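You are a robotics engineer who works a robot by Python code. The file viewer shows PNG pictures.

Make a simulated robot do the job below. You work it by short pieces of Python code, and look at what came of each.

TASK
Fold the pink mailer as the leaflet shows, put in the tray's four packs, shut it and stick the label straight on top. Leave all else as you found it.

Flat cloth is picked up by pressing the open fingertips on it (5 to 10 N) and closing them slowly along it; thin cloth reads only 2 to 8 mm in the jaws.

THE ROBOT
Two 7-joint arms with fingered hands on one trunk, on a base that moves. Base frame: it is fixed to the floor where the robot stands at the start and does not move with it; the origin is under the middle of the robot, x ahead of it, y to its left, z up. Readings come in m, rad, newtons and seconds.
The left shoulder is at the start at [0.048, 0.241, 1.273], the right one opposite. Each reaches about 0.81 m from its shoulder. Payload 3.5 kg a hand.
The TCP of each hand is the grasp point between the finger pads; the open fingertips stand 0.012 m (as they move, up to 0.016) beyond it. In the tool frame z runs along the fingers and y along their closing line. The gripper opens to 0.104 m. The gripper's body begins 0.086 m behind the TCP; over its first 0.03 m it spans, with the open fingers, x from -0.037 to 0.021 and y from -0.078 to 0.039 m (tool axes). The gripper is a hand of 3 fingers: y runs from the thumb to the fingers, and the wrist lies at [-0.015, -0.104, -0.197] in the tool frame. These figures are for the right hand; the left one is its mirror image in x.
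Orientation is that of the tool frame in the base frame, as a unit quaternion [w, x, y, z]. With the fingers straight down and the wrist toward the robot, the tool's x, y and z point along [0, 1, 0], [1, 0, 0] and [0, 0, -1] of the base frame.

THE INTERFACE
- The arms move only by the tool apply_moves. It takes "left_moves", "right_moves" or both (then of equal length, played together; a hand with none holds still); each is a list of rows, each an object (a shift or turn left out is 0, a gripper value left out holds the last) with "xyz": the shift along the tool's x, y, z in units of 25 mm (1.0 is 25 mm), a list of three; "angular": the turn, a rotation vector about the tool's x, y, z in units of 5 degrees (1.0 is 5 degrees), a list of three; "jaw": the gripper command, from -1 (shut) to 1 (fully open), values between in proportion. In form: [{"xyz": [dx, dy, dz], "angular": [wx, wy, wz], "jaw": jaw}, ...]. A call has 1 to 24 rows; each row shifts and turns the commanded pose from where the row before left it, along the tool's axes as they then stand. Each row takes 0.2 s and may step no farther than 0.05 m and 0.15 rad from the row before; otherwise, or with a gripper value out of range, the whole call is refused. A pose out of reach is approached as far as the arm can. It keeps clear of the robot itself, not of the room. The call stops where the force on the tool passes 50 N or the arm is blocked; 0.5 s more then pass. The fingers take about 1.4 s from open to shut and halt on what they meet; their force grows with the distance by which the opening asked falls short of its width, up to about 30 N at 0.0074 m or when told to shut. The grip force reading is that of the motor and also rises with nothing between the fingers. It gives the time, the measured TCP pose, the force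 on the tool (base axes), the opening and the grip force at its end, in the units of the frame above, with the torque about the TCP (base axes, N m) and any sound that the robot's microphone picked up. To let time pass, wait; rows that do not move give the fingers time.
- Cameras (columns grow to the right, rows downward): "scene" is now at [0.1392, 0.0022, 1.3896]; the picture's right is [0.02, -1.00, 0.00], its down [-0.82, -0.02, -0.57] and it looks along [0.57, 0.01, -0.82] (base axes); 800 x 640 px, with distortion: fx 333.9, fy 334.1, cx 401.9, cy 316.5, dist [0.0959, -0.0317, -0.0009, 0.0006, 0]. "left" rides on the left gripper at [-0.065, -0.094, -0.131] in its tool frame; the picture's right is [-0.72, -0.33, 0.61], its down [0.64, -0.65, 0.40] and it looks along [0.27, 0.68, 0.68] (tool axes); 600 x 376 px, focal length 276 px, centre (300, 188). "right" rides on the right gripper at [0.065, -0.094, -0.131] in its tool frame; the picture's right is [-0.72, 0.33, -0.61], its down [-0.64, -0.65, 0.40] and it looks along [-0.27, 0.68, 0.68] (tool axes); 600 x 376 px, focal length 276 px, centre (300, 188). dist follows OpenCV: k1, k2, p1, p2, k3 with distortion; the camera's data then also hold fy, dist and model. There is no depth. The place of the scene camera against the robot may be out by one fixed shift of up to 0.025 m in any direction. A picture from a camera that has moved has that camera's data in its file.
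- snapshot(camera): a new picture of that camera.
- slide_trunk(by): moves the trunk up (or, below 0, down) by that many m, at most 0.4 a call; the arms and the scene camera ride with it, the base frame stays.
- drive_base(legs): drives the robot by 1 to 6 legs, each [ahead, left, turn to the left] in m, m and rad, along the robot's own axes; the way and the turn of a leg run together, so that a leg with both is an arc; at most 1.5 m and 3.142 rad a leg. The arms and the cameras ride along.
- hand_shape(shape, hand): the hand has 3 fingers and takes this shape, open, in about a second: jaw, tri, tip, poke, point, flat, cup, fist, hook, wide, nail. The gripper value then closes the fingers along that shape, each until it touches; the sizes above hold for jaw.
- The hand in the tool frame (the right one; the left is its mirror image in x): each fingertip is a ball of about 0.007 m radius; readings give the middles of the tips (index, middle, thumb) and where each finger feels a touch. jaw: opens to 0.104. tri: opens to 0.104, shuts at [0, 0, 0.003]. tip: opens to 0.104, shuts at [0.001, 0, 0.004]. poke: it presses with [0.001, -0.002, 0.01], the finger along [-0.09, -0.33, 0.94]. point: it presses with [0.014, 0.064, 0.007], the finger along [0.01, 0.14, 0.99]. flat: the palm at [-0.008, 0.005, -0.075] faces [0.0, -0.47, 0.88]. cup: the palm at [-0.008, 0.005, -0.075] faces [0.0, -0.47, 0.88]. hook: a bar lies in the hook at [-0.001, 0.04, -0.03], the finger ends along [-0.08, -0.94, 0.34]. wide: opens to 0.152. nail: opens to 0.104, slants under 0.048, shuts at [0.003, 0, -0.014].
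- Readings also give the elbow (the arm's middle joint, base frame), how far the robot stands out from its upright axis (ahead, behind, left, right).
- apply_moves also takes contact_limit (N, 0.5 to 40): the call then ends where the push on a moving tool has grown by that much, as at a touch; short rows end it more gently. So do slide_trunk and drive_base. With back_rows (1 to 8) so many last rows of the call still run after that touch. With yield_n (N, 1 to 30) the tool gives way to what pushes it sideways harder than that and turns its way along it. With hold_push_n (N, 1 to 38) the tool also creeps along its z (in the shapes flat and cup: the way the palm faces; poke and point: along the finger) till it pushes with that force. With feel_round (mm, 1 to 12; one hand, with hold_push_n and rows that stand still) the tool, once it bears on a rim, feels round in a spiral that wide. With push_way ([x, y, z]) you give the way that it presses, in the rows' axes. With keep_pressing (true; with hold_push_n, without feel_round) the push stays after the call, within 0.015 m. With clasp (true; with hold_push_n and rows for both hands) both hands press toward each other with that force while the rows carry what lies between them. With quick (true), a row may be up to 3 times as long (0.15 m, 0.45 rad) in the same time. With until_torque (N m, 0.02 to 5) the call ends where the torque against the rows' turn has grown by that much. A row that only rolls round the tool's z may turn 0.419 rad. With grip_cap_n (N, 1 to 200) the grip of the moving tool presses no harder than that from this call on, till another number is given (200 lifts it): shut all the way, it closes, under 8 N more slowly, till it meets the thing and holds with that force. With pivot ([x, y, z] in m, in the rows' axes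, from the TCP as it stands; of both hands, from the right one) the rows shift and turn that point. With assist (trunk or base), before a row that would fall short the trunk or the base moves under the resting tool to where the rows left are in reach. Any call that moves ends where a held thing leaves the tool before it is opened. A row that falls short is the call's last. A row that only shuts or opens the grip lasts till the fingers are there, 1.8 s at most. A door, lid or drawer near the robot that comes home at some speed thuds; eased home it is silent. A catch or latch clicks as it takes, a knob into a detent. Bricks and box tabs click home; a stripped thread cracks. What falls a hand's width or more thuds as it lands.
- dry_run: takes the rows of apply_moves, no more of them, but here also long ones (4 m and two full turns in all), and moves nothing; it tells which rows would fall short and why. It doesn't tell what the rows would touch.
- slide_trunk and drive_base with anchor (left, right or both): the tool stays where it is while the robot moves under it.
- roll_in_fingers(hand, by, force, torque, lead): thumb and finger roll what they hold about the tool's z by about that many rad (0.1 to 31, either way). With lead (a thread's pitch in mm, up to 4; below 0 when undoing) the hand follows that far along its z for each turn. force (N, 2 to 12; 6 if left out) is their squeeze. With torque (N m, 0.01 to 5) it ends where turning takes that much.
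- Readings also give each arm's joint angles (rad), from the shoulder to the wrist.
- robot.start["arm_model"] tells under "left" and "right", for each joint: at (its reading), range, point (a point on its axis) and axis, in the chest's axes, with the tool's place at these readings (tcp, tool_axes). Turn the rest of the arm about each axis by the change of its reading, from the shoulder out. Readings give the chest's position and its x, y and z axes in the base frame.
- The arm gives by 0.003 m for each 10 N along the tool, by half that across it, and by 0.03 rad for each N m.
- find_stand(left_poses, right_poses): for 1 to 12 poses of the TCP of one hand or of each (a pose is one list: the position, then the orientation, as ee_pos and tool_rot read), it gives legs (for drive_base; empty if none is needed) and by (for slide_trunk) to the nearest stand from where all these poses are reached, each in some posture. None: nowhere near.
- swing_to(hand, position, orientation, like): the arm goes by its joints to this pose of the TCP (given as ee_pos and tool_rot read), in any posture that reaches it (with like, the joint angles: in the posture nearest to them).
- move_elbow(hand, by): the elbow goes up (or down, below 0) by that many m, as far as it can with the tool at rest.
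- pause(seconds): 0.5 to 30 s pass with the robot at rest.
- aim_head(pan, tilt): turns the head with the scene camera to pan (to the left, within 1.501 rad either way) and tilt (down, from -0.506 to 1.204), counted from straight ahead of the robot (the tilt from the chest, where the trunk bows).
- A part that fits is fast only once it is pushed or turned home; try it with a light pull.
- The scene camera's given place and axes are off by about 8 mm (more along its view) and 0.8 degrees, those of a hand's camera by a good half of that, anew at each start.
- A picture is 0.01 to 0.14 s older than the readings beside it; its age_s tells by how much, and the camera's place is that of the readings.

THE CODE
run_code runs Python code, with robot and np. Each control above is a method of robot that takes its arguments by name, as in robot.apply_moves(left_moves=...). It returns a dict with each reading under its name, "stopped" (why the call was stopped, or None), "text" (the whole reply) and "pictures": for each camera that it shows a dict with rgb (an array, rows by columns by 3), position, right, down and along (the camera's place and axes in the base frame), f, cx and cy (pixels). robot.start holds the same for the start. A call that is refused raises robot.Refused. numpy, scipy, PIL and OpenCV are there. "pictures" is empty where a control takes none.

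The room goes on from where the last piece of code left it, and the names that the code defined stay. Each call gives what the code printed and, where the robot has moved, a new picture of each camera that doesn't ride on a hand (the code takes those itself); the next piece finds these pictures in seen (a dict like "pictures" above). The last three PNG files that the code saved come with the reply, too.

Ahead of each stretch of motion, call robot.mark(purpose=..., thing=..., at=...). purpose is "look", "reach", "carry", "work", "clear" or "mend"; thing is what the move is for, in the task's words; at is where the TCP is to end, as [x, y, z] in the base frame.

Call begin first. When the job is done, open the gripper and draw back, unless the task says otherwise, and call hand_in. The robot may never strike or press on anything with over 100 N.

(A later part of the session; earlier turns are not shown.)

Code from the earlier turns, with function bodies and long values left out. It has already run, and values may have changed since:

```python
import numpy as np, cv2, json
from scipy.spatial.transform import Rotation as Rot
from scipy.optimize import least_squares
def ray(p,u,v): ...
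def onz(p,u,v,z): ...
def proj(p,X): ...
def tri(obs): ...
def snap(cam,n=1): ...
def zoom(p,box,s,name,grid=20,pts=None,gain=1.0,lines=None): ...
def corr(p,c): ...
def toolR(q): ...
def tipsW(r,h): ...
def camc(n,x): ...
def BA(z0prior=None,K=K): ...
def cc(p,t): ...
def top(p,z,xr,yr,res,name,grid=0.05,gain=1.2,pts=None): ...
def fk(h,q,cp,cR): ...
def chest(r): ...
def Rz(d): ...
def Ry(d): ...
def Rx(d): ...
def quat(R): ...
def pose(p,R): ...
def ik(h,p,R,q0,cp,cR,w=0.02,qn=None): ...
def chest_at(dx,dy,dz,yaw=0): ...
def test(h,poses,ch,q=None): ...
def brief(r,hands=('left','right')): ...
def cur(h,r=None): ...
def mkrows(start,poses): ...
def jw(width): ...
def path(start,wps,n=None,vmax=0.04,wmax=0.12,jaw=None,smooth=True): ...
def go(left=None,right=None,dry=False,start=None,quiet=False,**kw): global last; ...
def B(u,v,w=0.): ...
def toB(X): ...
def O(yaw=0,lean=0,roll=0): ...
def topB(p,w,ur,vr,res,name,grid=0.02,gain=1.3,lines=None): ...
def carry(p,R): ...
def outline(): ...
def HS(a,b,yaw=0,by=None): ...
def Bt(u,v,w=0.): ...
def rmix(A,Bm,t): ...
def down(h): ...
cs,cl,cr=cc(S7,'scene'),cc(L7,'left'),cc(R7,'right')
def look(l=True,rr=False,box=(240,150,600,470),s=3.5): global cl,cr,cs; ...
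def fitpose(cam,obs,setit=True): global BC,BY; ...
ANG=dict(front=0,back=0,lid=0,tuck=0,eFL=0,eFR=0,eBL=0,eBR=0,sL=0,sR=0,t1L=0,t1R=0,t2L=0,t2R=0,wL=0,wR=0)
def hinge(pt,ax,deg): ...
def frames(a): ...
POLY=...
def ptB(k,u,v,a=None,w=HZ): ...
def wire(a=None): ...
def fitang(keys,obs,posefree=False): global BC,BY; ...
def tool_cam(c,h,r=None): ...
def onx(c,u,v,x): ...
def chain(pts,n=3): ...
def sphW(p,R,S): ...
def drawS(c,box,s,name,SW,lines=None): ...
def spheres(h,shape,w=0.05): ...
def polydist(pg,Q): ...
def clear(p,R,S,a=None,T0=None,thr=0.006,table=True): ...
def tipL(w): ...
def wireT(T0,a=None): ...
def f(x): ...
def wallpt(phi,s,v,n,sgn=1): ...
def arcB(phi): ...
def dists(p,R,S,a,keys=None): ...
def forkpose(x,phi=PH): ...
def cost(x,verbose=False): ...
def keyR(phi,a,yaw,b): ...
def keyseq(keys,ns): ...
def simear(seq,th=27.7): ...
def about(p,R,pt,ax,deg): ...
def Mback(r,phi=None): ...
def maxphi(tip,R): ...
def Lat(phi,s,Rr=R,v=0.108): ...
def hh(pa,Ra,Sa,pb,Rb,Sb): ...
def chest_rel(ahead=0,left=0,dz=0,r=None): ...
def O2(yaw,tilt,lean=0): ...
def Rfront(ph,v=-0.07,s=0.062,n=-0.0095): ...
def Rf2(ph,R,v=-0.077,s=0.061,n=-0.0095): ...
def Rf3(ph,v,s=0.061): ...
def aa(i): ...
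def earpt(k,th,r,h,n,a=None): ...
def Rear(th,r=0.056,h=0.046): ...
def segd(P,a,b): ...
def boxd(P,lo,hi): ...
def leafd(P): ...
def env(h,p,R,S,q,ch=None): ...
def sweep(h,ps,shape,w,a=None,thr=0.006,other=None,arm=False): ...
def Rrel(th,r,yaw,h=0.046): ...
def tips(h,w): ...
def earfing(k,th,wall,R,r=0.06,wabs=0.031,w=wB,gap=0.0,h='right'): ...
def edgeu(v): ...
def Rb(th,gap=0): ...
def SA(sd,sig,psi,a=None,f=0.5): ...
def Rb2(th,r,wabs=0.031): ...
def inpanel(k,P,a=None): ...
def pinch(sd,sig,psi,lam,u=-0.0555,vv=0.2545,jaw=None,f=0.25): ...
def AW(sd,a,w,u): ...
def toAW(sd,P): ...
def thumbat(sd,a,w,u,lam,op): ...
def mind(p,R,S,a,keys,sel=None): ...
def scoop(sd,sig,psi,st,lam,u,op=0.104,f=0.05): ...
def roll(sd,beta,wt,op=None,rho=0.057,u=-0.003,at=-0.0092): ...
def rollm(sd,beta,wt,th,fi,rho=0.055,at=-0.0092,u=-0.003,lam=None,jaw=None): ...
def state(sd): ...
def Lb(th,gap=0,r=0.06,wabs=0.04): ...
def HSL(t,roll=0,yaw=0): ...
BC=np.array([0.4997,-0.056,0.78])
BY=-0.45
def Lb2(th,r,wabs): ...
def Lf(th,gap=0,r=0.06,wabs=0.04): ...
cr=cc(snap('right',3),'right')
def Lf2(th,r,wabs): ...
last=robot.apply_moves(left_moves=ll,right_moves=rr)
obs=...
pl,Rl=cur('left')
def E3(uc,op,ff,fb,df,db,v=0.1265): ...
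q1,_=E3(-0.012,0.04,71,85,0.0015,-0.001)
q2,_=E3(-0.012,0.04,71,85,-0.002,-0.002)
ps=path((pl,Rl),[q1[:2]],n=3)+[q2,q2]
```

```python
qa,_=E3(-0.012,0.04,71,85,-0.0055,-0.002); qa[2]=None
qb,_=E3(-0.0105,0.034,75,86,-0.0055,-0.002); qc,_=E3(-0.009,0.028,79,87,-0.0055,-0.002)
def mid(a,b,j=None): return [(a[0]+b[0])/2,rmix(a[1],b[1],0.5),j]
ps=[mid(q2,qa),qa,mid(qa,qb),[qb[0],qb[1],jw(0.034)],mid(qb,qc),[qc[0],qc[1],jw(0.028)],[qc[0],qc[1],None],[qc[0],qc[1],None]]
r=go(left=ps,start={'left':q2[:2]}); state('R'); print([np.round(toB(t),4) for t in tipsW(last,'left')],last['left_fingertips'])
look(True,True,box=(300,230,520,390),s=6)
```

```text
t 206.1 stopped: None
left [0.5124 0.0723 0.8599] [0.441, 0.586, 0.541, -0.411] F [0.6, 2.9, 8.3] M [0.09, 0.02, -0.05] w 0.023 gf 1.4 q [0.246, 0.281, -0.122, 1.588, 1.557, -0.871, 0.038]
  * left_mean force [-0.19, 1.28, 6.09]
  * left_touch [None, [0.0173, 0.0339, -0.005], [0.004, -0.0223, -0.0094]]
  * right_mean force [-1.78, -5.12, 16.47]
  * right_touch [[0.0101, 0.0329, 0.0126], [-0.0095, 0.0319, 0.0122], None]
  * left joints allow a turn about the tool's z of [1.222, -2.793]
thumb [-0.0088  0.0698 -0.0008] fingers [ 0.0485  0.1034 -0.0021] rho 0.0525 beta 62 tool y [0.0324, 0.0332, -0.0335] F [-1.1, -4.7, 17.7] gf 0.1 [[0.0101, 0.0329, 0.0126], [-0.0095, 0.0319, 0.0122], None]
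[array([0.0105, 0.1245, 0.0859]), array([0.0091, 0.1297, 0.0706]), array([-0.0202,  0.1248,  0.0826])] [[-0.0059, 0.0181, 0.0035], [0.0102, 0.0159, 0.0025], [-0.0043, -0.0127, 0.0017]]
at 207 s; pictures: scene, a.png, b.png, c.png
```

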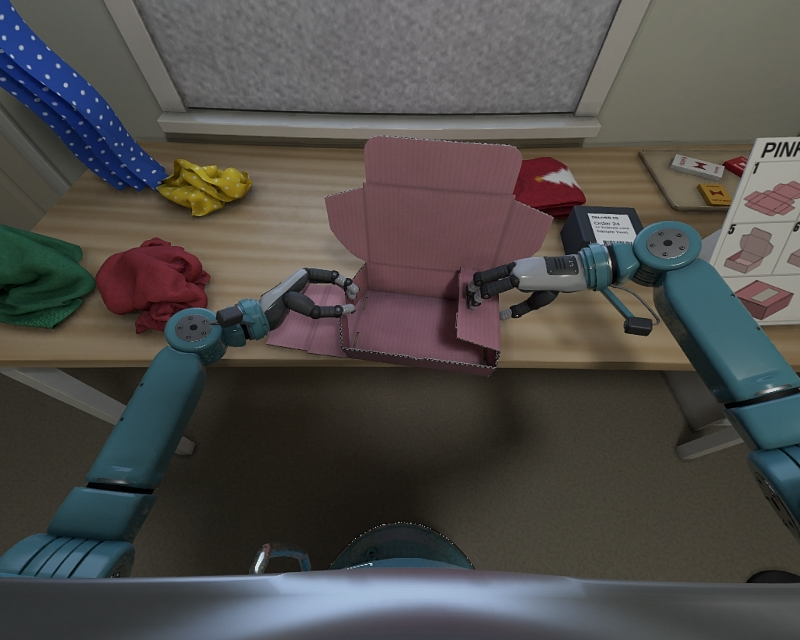

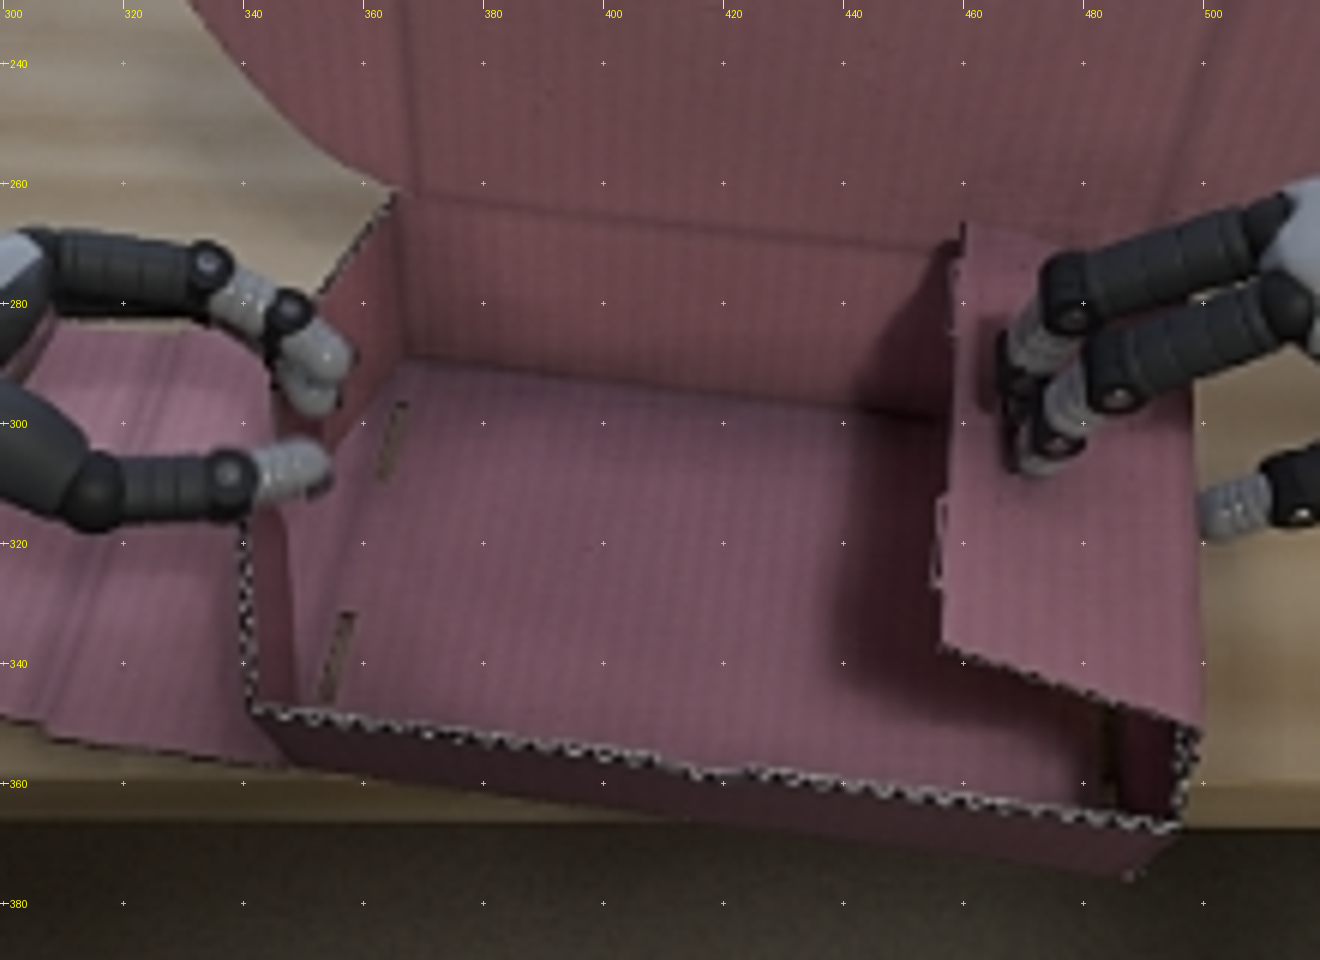

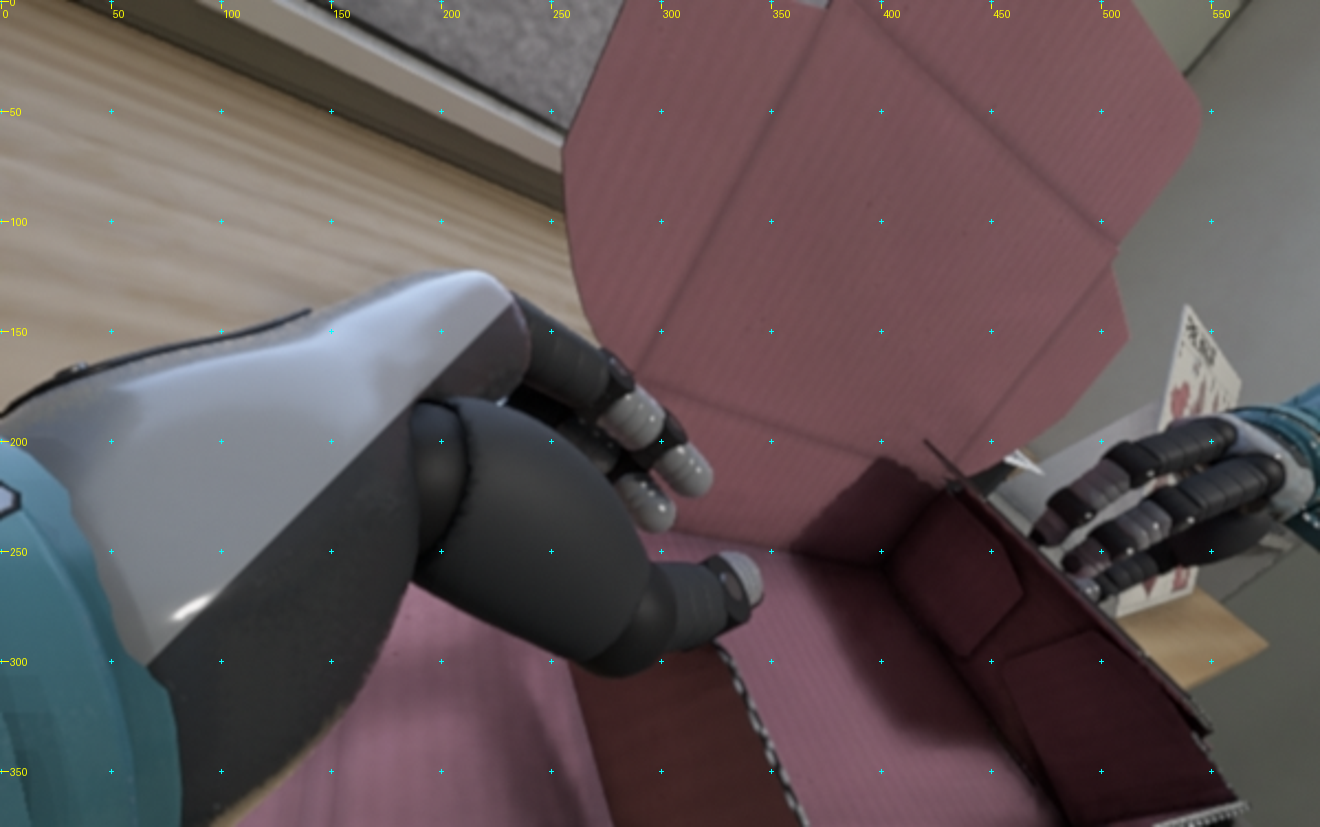

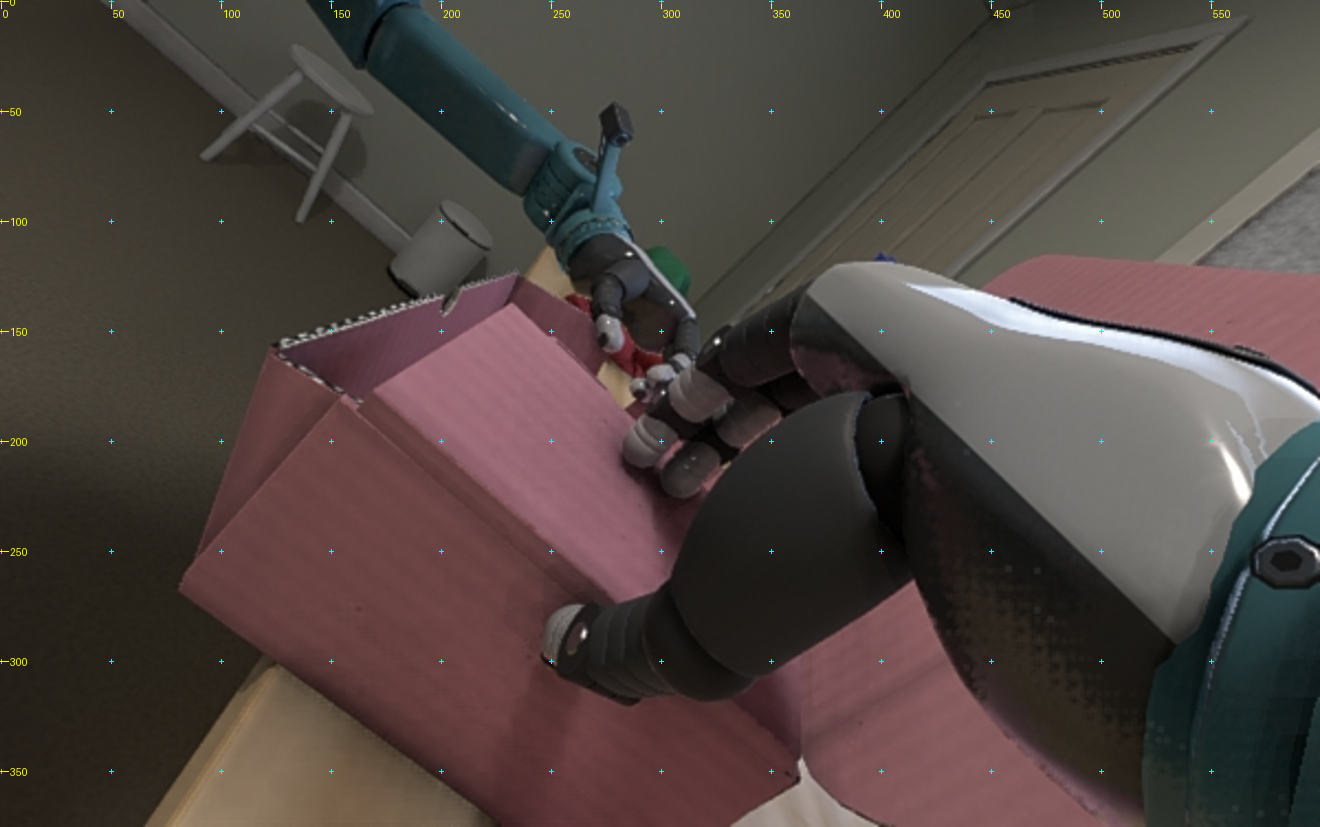

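```python
import inspect
print(POLY)
print(state('R') if False else '')
try:
    state(-1)
except Exception as e: print('err',e)
look(True,True)
```

```text
{'floor': [(-0.0787, 0.123), (0.0787, 0.123), (0.0787, -0.123), (-0.0787, -0.123)], 'front': [(-0.0787, 0.1193), (-0.1525, 0.1193), (-0.1525, -0.1193), (-0.0787, -0.1193)], 'back': [(0.0787, 0.1193), (0.1505, 0.1193), (0.1505, -0.1193), (0.0787, -0.1193)], 'lid': [(0.1505, 0.111), (0.304, 0.111), (0.304, -0.111), (0.1505, -0.111)], 'tuck': [(0.304, 0.107), (0.357, 0.106), (0.37, 0.093), (0.37, -0.093), (0.357, -0.106), (0.304, -0.107)], 'eFL': [(-0.082, 0.1193), (-0.082, 0.194), (-0.134, 0.194), (-0.145, 0.17), (-0.1485, 0.1193)], 'eBL': [(0.082, 0.1193), (0.082, 0.194), (0.134, 0.194), (0.145, 0.17), (0.148, 0.1193)], 'wL': [(0.152, 0.111), (0.156, 0.125), (0.17, 0.145), (0.19, 0.161), (0.215, 0.175), (0.275, 0.175), (0.297, 0.111)], 'sL': [(-0.08, 0.123), (-0.08, 0.1955), (0.08, 0.1955), (0.08, 0.123)], 't1L': [(-0.077, 0.1955), (-0.077, 0.2025), (0.077, 0.2025), (0.077, 0.1955)], 't2L': [(-0.077, 0.2025), (-0.0737, 0.273), (0.0737, 0.273), (0.077, 0.2025)], 'eFR': [(-0.082, -0.1193), (-0.082, -0.194), (-0.134, -0.194), (-0.145, -0.17), (-0.1485, -0.1193)], 'eBR': [(0.082, -0.1193), (0.082, -0.194), (0.134, -0.194), (0.145, -0.17), (0.148, -0.1193)], 'wR': [(0.152, -0.111), (0.156, -0.125), (0.17, -0.145), (0.19, -0.161), (0.215, -0.175), (0.275, -0.175), (0.297, -0.111)], 'sR': [(-0.08, -0.123), (-0.08, -0.1955), (0.08, -0.1955), (0.08, -0.123)], 't1R': [(-0.077, -0.1955), (-0.077, -0.2025), (0.077, -0.2025), (0.077, -0.1955)], 't2R': [(-0.077, -0.2025), (-0.0737, -0.273), (0.0737, -0.273), (0.077, -0.2025)]}

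thumb [-0.0088  0.0698 -0.0008] fingers [ 0.0485  0.1034 -0.0021] rho 0.0525 beta 62 tool y [0.0324, 0.0332, -0.0335] F [-1.1, -4.7, 17.7] gf 0.1 [[0.0101, 0.0329, 0.0126], [-0.0095, 0.0319, 0.0122], None]
at 207 s; pictures: a.png, b.png, c.png
```

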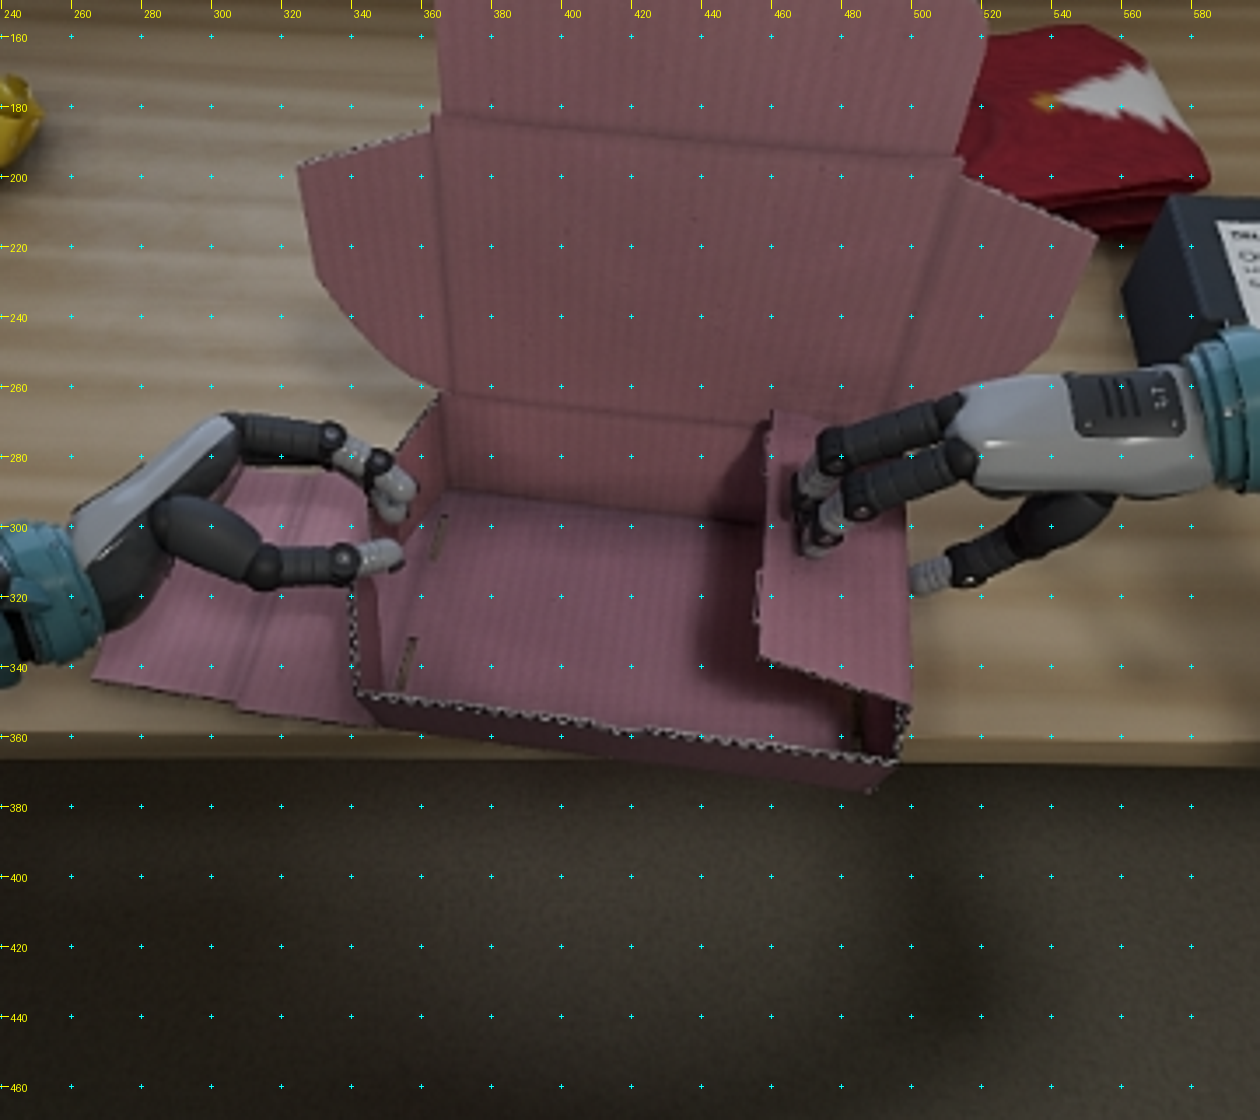

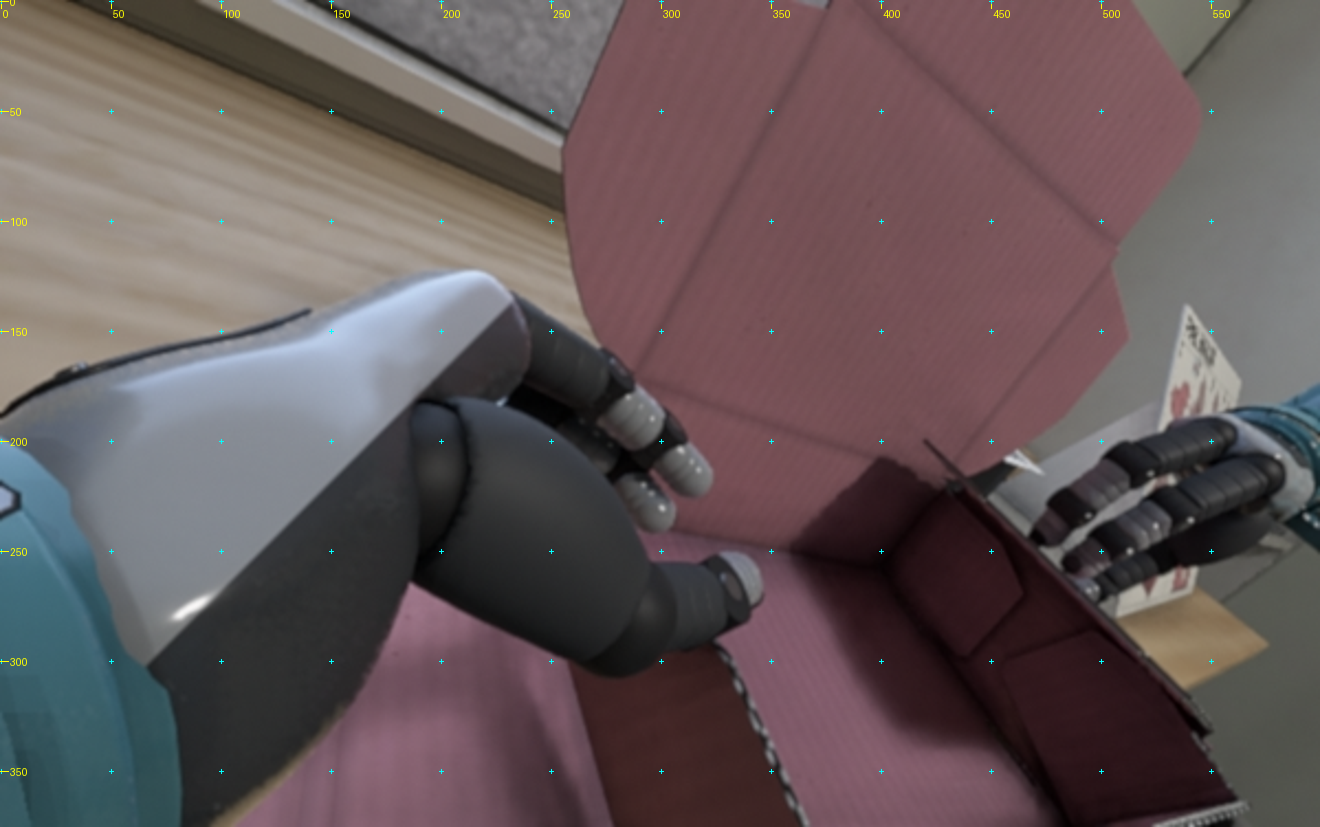

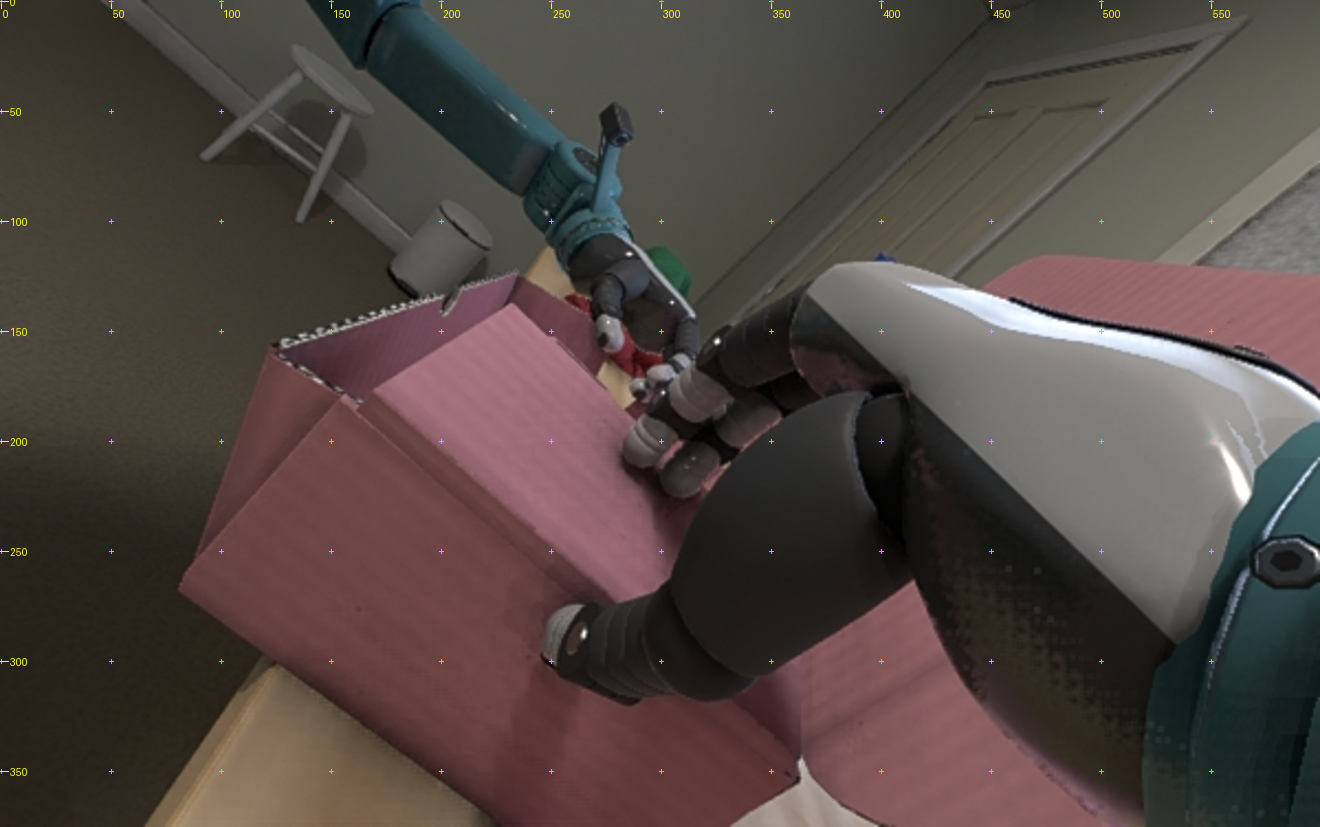

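```python
zoom(cs,(330,240,520,390),7,'a.png',grid=10,gain=1.5)
zoom(cr,(60,100,330,300),5,'b.png',grid=10,gain=1.6)
zoom(cl,(380,170,600,376),6,'c.png',grid=10,gain=2.5)
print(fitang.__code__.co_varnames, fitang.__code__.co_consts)
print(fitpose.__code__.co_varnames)
```

```text
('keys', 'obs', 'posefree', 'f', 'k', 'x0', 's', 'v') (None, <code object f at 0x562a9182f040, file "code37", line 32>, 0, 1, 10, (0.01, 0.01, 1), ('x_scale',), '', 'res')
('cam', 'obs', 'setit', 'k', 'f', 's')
at 207 s; pictures: a.png, b.png, c.png
```

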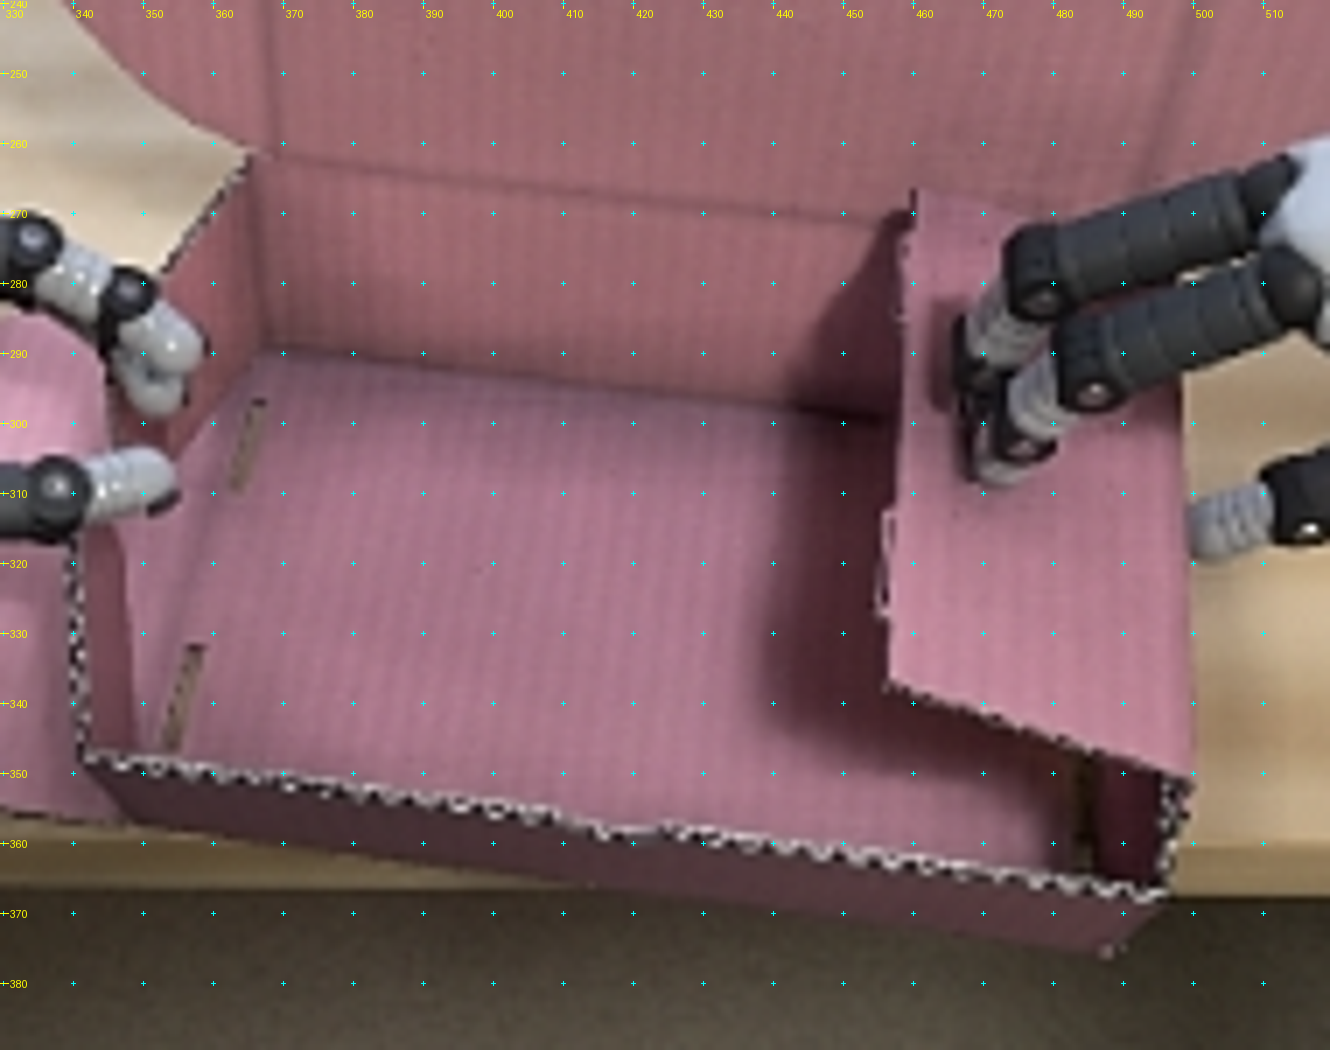

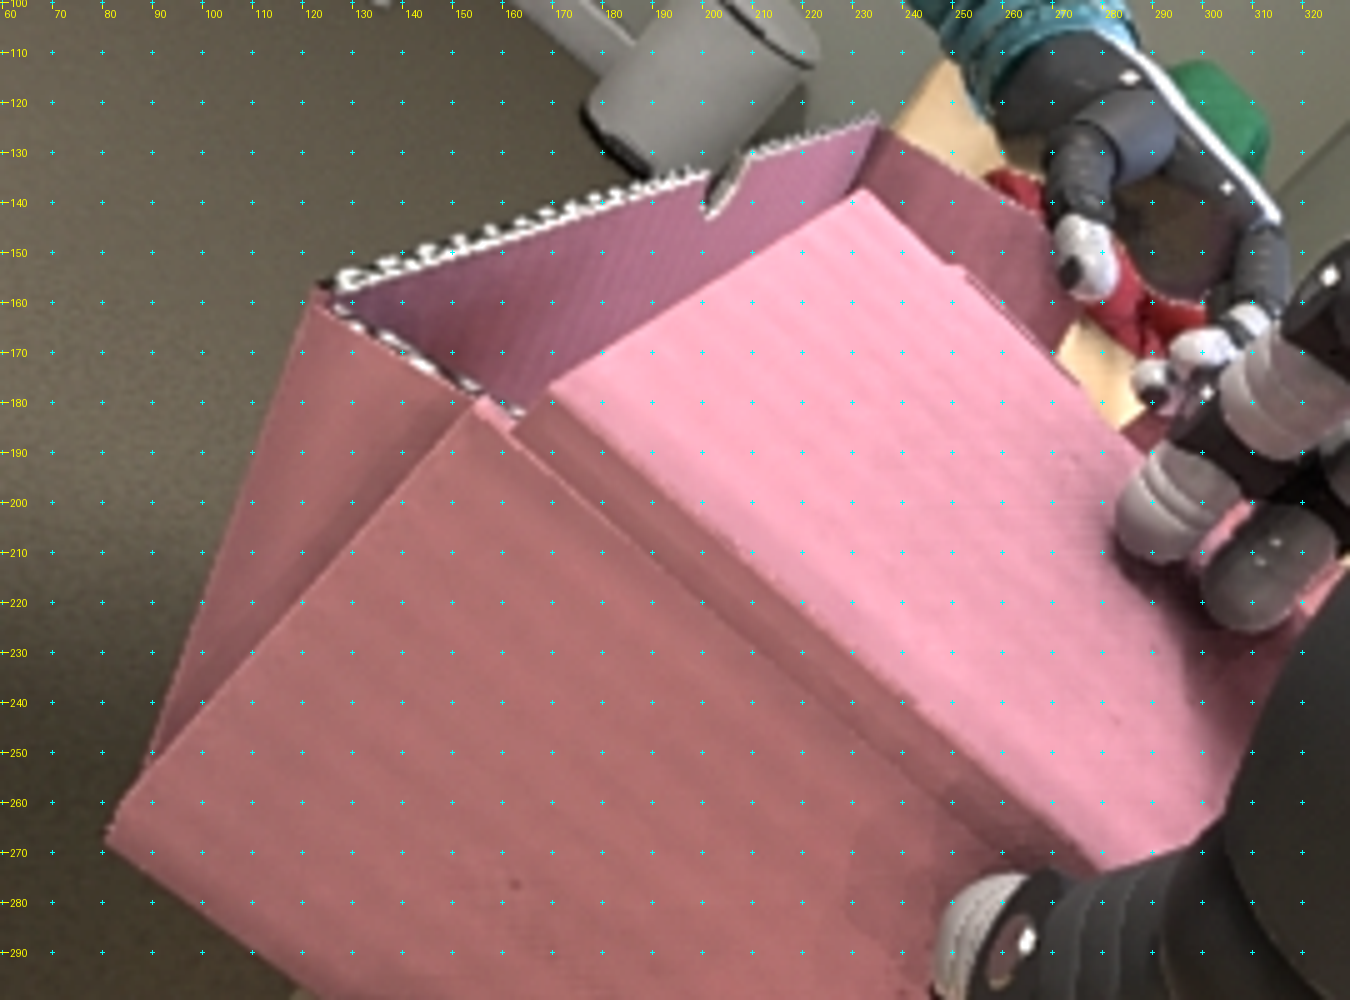

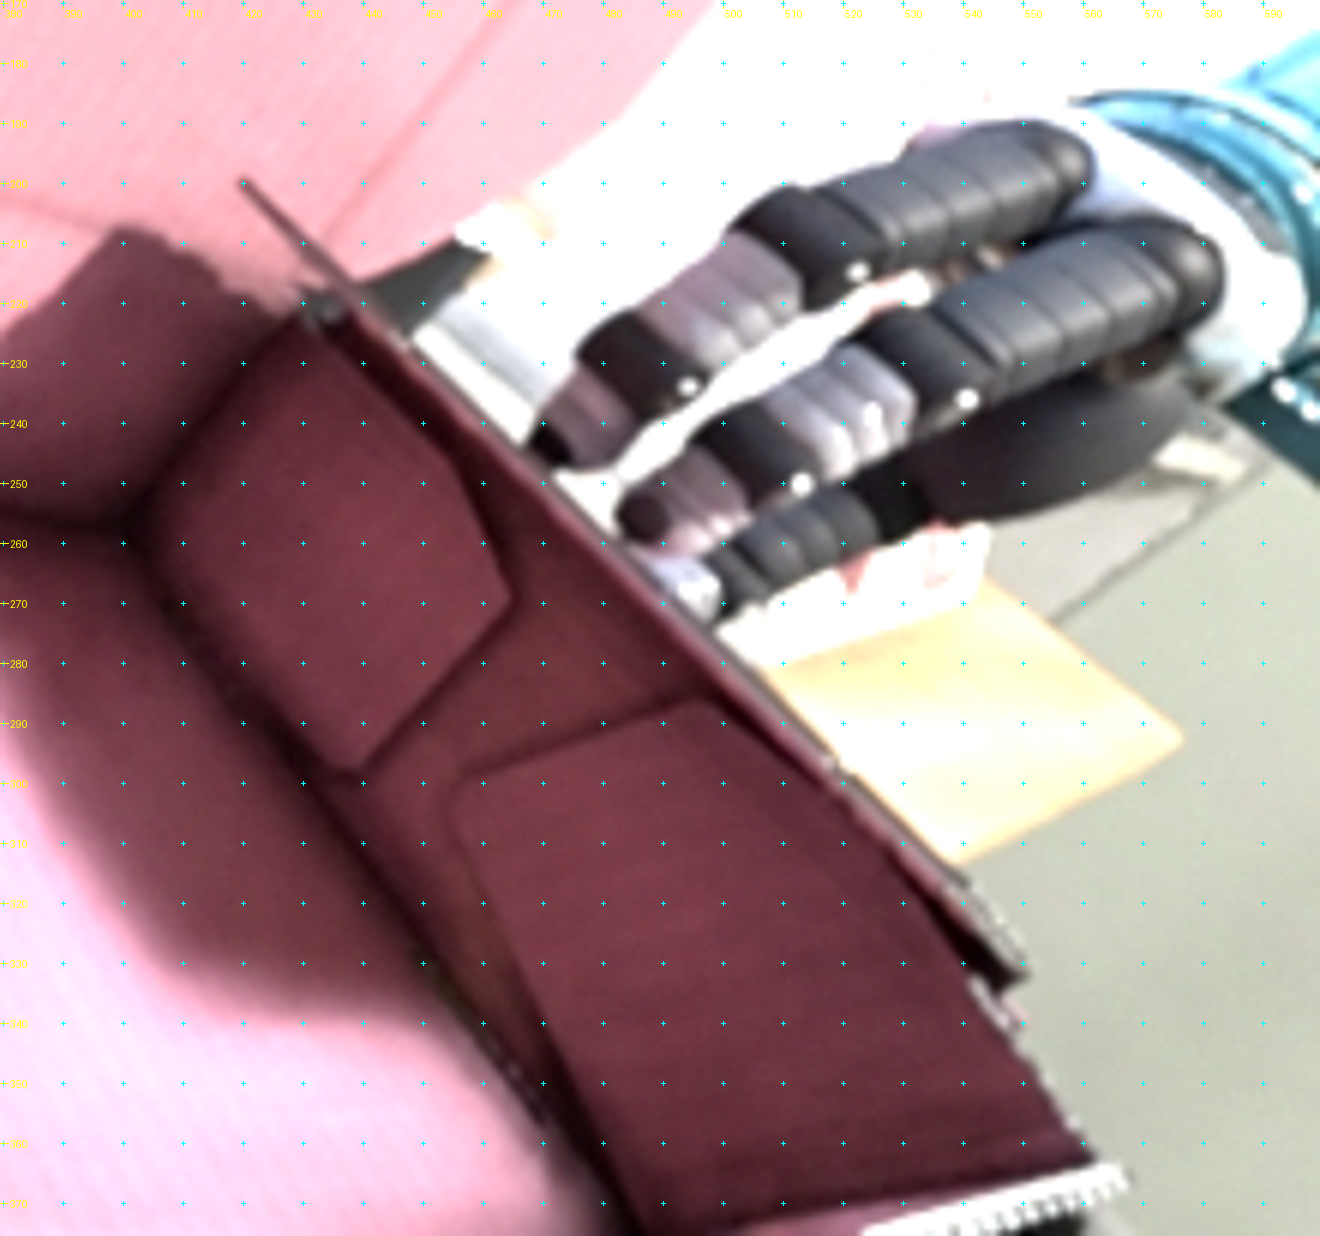

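```python
from scipy.optimize import least_squares
def fit2(keys,obs,posefree=True,prior=None,setit=True,camfree=()):
    """obs: (cam,k,u,v,px,py[,w])"""
    global BC,BY,ANG
    BC0=BC.copy();BY0=BY
    def f(x):
        global BC,BY
        a=dict(ANG)
        for k,val in zip(keys,x): a[k]=val
        if posefree:
            BC=np.array([x[len(keys)],x[len(keys)+1],0.78]);BY=x[len(keys)+2]
        out=[]
        for o in obs:
            cam,k,u,v,px,py=o[:6]; w=o[6] if len(o)>6 else 0.0015
            P=B(*ptB(k,u,v,a,w))
            out+=list(np.array(proj(cam,P)).ravel()[:2]-[px,py])
        if prior:
            for k,(m,s) in prior.items(): out.append((a[k]-m)/s)
        return np.array(out)
    x0=[ANG[k] for k in keys]+([BC[0],BC[1],BY] if posefree else [])
    s=least_squares(f,x0,x_scale=[10]*len(keys)+([0.01,0.01,1] if posefree else []))
    res=f(s.x)
    print(dict(zip(keys,np.round(s.x,1))),BC.round(4),round(BY,2),'res',res.round(1))
    if setit:
        for k,val in zip(keys,s.x): ANG[k]=float(val)
    else:
        BC=BC0;BY=BY0
print(ptB('front',-0.1525,0.1193), B(0,0,0))
obs=[(cs,'front',-0.1525,0.1193,341.5,347.5),(cs,'front',-0.1525,-0.1193,495.5,367.5),(cs,'floor',-0.08,-0.123,488,375.5),
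(cs,'back',0.1505,0.1193,365,261.5),(cs,'floor',0.0787,0.1193,366.5,289),(cs,'t2R',-0.0737,-0.273,456.5,337),(cs,'t2R',0.0737,-0.273,460,267),(cs,'sR',-0.08,-0.1955,499.5,351),
(cs,'lid',0.304,0.111,363,183),(cs,'lid',0.304,-0.111,514,195),
(cr,'floor',-0.08,-0.123,81,267),(cr,'front',-0.1525,-0.1193,124,157),(cr,'sR',-0.08,-0.1955,156,180),(cr,'t2R',-0.077,-0.2025,169.5,176.5,0),(cr,'t2R',-0.0737,-0.273,232,137),(cr,'front',-0.1525,0.1193,235,123),(cr,'floor',0.08,-0.123,363,355),
(cl,'t2R',0.0737,-0.273,420,199),(cl,'t2R',-0.0737,-0.273,550,332),(cl,'front',-0.1525,-0.1193,566,365)]
fit2(['front','back','sR','t1R','t2R','lid'],obs)
```

```text
[-0.1028  0.1193  0.0718] [ 0.5092 -0.0563  0.78  ]
{'front': np.float64(72.2), 'back': np.float64(69.4), 'sR': np.float64(87.0), 't1R': np.float64(-18.0), 't2R': np.float64(94.7), 'lid': np.float64(18.5)} [ 0.505  -0.0447  0.78  ] -1.82 res [ -3.7   8.3  -0.9  -0.5  -2.1  -1.3  -7.2  -1.2  -7.2   4.4   1.8   1.4  -3.6  -0.9  -0.5   2.9  -9.6   2.1 -12.1  -2.5  11.2  -2.8   6.9   0.9
   4.5   6.9   3.4   5.1  -3.    0.6  -7.2  -9.2 -81.2  32.3  -2.1  -1.1  -4.7 -12.8   0.8  -0.5]
at 207 s; pictures: none, as the robot has not moved
```

```python
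obs[16]=(cr,'sR',0.08,-0.1955,363,355)
ANG.update(lid=0,t1R=5,t2R=68,back=87)
fit2(['front','back','sR','t1R','t2R','lid'],obs,prior={'lid':(0,1)})
fit2(['front','back','sR','t1R','t2R','lid'],obs[:10],prior={'lid':(0,1),'t1R':(5,2)},setit=False)
print(toB(tipsW(last,'left')[0]) if False else [toB(np.array(p)).round(4) for p in tipsW(last,'left')])
print(last.keys())
```

```text
{'front': np.float64(74.1), 'back': np.float64(83.9), 'sR': np.float64(89.4), 't1R': np.float64(9.4), 't2R': np.float64(65.6), 'lid': np.float64(0.2)} [ 0.5079 -0.0544  0.78  ] -5.05 res [  0.4   1.1   1.9   0.1   1.    0.9  -0.2   0.7   0.4   1.1   0.7   1.3   0.3  -0.5   0.9   5.1   0.7  -0.2  -0.1   0.2   0.   -1.4   2.2   0.5
  -2.8   3.3  -0.5  -1.2  -2.6   0.7  -0.3  -2.5  -7.8  -2.7   0.8   0.2  -6.  -12.7   3.8  -0.5   0.2]
{'front': np.float64(71.4), 'back': np.float64(85.7), 'sR': np.float64(88.8), 't1R': np.float64(4.8), 't2R': np.float64(74.9), 'lid': np.float64(-0.1)} [ 0.5128 -0.0538  0.78  ] -5.22 res [-0.1  0.4  0.7 -0.4  0.1 -1.6 -0.3 -0.6  0.5 -0.9 -0.3  0.2 -0.4 -0.6  0.4  2.5  0.  -0.2 -0.5  0.4 -0.1 -0.1]
[array([0.0113, 0.1228, 0.0859]), array([0.0099, 0.1281, 0.0706]), array([-0.0194,  0.123 ,  0.0826])]
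dict_keys(['stopped', 'text', 'time', 'left_ee_pos', 'left_tool_rot', 'left_ft_force', 'left_mean force', 'left_moment', 'left_gripper_width', 'left_finger_force', 'left_shape', 'left_fingertips', 'left_touch', 'left_joint angles', 'left_elbow', 'right_ee_pos', 'right_tool_rot', 'right_ft_force', 'right_mean force', 'right_moment', 'right_gripper_width', 'right_finger_force', 'right_shape', 'right_fingertips', 'right_touch', 'right_joint angles', 'right_elbow', "left joints allow a turn about the tool's z of", 'trunk travel left (down, up)', 'robot x, y, heading', 'stands out', 'chest position', 'chest axes', 'head pan, tilt', 'pictures'])
at 207 s; pictures: none, as the robot has not moved
```

```python
import dis
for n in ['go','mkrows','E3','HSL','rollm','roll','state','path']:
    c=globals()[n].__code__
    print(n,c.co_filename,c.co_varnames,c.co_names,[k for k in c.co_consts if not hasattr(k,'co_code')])
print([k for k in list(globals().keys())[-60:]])
print(last['text'])
```

```text
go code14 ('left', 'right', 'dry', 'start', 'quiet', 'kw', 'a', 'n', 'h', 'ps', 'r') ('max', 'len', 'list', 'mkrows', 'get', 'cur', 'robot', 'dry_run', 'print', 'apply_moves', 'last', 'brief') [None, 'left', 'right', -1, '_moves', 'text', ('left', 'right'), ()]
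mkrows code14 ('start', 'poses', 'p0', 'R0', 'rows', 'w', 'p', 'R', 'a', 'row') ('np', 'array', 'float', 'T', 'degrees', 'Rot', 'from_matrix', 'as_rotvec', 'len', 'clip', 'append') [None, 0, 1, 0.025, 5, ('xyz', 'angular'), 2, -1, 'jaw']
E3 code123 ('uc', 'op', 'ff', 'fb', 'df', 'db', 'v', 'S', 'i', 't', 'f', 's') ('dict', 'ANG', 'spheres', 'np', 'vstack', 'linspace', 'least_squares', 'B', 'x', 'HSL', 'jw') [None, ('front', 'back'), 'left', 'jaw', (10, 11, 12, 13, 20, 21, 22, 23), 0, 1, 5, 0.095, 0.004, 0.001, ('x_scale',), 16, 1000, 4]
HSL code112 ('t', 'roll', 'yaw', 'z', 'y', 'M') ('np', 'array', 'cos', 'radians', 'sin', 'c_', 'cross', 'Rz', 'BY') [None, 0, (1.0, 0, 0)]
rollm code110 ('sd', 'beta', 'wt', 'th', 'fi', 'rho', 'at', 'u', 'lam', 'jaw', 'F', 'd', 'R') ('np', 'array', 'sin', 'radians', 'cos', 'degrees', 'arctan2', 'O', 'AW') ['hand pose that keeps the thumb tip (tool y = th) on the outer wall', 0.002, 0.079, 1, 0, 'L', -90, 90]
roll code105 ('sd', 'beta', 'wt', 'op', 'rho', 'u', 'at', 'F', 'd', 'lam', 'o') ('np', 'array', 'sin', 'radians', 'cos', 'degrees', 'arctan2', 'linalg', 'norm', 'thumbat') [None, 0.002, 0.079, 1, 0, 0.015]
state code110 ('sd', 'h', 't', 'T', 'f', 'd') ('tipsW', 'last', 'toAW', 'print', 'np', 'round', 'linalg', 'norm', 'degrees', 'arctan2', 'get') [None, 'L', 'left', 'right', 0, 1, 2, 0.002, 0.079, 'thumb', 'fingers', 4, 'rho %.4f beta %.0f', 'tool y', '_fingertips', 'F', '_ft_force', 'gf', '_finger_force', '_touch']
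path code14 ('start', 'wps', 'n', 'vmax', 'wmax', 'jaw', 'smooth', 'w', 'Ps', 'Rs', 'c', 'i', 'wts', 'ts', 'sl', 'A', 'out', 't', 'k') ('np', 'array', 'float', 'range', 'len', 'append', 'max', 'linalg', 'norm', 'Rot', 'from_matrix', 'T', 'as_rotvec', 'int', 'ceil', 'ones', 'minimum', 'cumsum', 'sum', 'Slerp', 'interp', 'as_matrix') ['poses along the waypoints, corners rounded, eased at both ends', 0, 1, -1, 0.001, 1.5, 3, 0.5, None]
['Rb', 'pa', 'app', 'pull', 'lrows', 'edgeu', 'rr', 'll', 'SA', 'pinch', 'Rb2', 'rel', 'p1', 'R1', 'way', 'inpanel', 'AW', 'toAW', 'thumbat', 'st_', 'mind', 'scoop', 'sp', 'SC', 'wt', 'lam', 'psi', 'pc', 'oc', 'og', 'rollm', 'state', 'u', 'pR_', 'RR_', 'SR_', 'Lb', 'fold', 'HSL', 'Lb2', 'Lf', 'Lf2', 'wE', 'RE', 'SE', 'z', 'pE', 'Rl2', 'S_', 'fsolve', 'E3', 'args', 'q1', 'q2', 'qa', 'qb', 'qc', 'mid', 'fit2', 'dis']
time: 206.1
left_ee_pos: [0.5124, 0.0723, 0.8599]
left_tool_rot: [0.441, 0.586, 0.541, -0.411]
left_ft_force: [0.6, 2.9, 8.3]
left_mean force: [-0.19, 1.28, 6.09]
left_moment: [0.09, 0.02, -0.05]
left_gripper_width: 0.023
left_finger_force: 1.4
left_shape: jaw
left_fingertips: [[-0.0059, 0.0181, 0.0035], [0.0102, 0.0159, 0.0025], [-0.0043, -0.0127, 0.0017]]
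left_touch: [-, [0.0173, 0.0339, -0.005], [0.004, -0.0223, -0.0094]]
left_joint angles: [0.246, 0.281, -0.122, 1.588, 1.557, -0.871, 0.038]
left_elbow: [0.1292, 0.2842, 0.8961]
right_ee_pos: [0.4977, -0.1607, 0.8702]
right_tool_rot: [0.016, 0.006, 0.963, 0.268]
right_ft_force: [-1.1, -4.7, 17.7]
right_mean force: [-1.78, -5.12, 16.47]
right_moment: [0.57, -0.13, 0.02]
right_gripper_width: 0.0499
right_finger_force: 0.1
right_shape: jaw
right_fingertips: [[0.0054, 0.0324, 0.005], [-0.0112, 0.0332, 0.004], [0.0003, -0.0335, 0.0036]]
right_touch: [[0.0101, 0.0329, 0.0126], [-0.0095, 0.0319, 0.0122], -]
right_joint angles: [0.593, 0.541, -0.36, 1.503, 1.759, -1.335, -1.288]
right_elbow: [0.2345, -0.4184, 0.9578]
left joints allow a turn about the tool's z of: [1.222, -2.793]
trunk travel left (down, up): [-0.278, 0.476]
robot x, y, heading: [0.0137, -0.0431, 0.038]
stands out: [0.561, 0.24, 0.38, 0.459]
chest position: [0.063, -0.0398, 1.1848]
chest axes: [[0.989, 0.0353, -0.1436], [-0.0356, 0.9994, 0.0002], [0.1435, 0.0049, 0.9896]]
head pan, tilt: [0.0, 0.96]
at 207 s; pictures: none, as the robot has not moved
```

```python
def est(h,r=None):
    r=r or last
    p,R=cur(h,r)[:2]
    F=np.array(r.get(h+'_mean force') if r.get(h+'_mean force') is not None else r[h+'_ft_force'],float)
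    M=np.array(r[h+'_moment'],float)
    f=R.T@F
    d=R@(f*np.array([0.00015,0.00015,0.0003]))
    return [p-d,Rot.from_rotvec(-0.03*M).as_matrix()@R]
p,R=cur('left')[:2]
for t in last['left_touch']:
    if t is not None: print('touch',toB(p+R@np.array(t)).round(4))
for k,sg in (('eFL',-1),('eBL',1)):
    print(k,[ptB(k,sg*u,v,None,0.0015).round(4) for u,v in ((0.1485,0.1193),(0.145,0.17),(0.134,0.194),(0.082,0.194))])
print('qc',qc[0],toB(qc[0]), 'est',est('left')[0], np.degrees(Rot.from_matrix(qc[1].T@R).as_rotvec()).round(2))
for w in (0.023,0.04,0.06,0.09):
    S=spheres('left','jaw',w)
    print(w); print(np.round(S[[10,11,12,13,20,21,22,23]],4))
```

```text
touch [0.0276 0.1384 0.0671]
touch [-0.0294  0.1354  0.077 ]
eFL [array([-0.0979,  0.1198,  0.0691]), array([-0.0494,  0.1311,  0.0792]), array([-0.0239,  0.1365,  0.0751]), array([-0.0097,  0.1365,  0.025 ])]
eBL [array([0.0863, 0.1198, 0.0714]), array([0.0383, 0.1362, 0.073 ]), array([0.0145, 0.144 , 0.0645]), array([0.009 , 0.144 , 0.0128])]
qc [0.5107 0.0705 0.857 ] [-0.0082  0.1247  0.077 ] est [0.5124 0.0717 0.8589] [-0.49 -0.13  0.08]
0.023
[[ 0.0113  0.0185  0.004   0.0062]
 [ 0.0113  0.0222 -0.0017  0.0068]
 [ 0.0113  0.026  -0.0073  0.0074]
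 [ 0.0113  0.0297 -0.013   0.008 ]
 [-0.     -0.0195  0.003   0.007 ]
 [-0.     -0.0235 -0.005   0.0077]
 [-0.     -0.0275 -0.013   0.0083]
 [-0.     -0.0315 -0.021   0.009 ]]
0.04
[[ 0.0113  0.027   0.004   0.0062]
 [ 0.0113  0.0298 -0.0017  0.0068]
 [ 0.0113  0.0326 -0.0073  0.0074]
 [ 0.0113  0.0355 -0.013   0.008 ]
 [-0.     -0.028   0.003   0.007 ]
 [-0.     -0.0305 -0.005   0.0077]
 [-0.     -0.0331 -0.013   0.0083]
 [-0.     -0.0356 -0.021   0.009 ]]
0.06
[[ 0.0113  0.037   0.004   0.0062]
 [ 0.0113  0.0387 -0.0017  0.0068]
 [ 0.0113  0.0405 -0.0073  0.0074]
 [ 0.0113  0.0422 -0.013   0.008 ]
 [-0.     -0.038   0.003   0.007 ]
 [-0.     -0.0388 -0.005   0.0077]
 [-0.     -0.0396 -0.013   0.0083]
 [-0.     -0.0404 -0.021   0.009 ]]
0.09
[[ 0.0113  0.052   0.004   0.0062]
 [ 0.0113  0.0521 -0.0017  0.0068]
 [ 0.0113  0.0522 -0.0073  0.0074]
 [ 0.0113  0.0523 -0.013   0.008 ]
 [-0.     -0.053   0.003   0.007 ]
 [-0.     -0.0512 -0.005   0.0077]
 [-0.     -0.0494 -0.013   0.0083]
 [-0.     -0.0476 -0.021   0.009 ]]
at 207 s; pictures: none, as the robot has not moved
```

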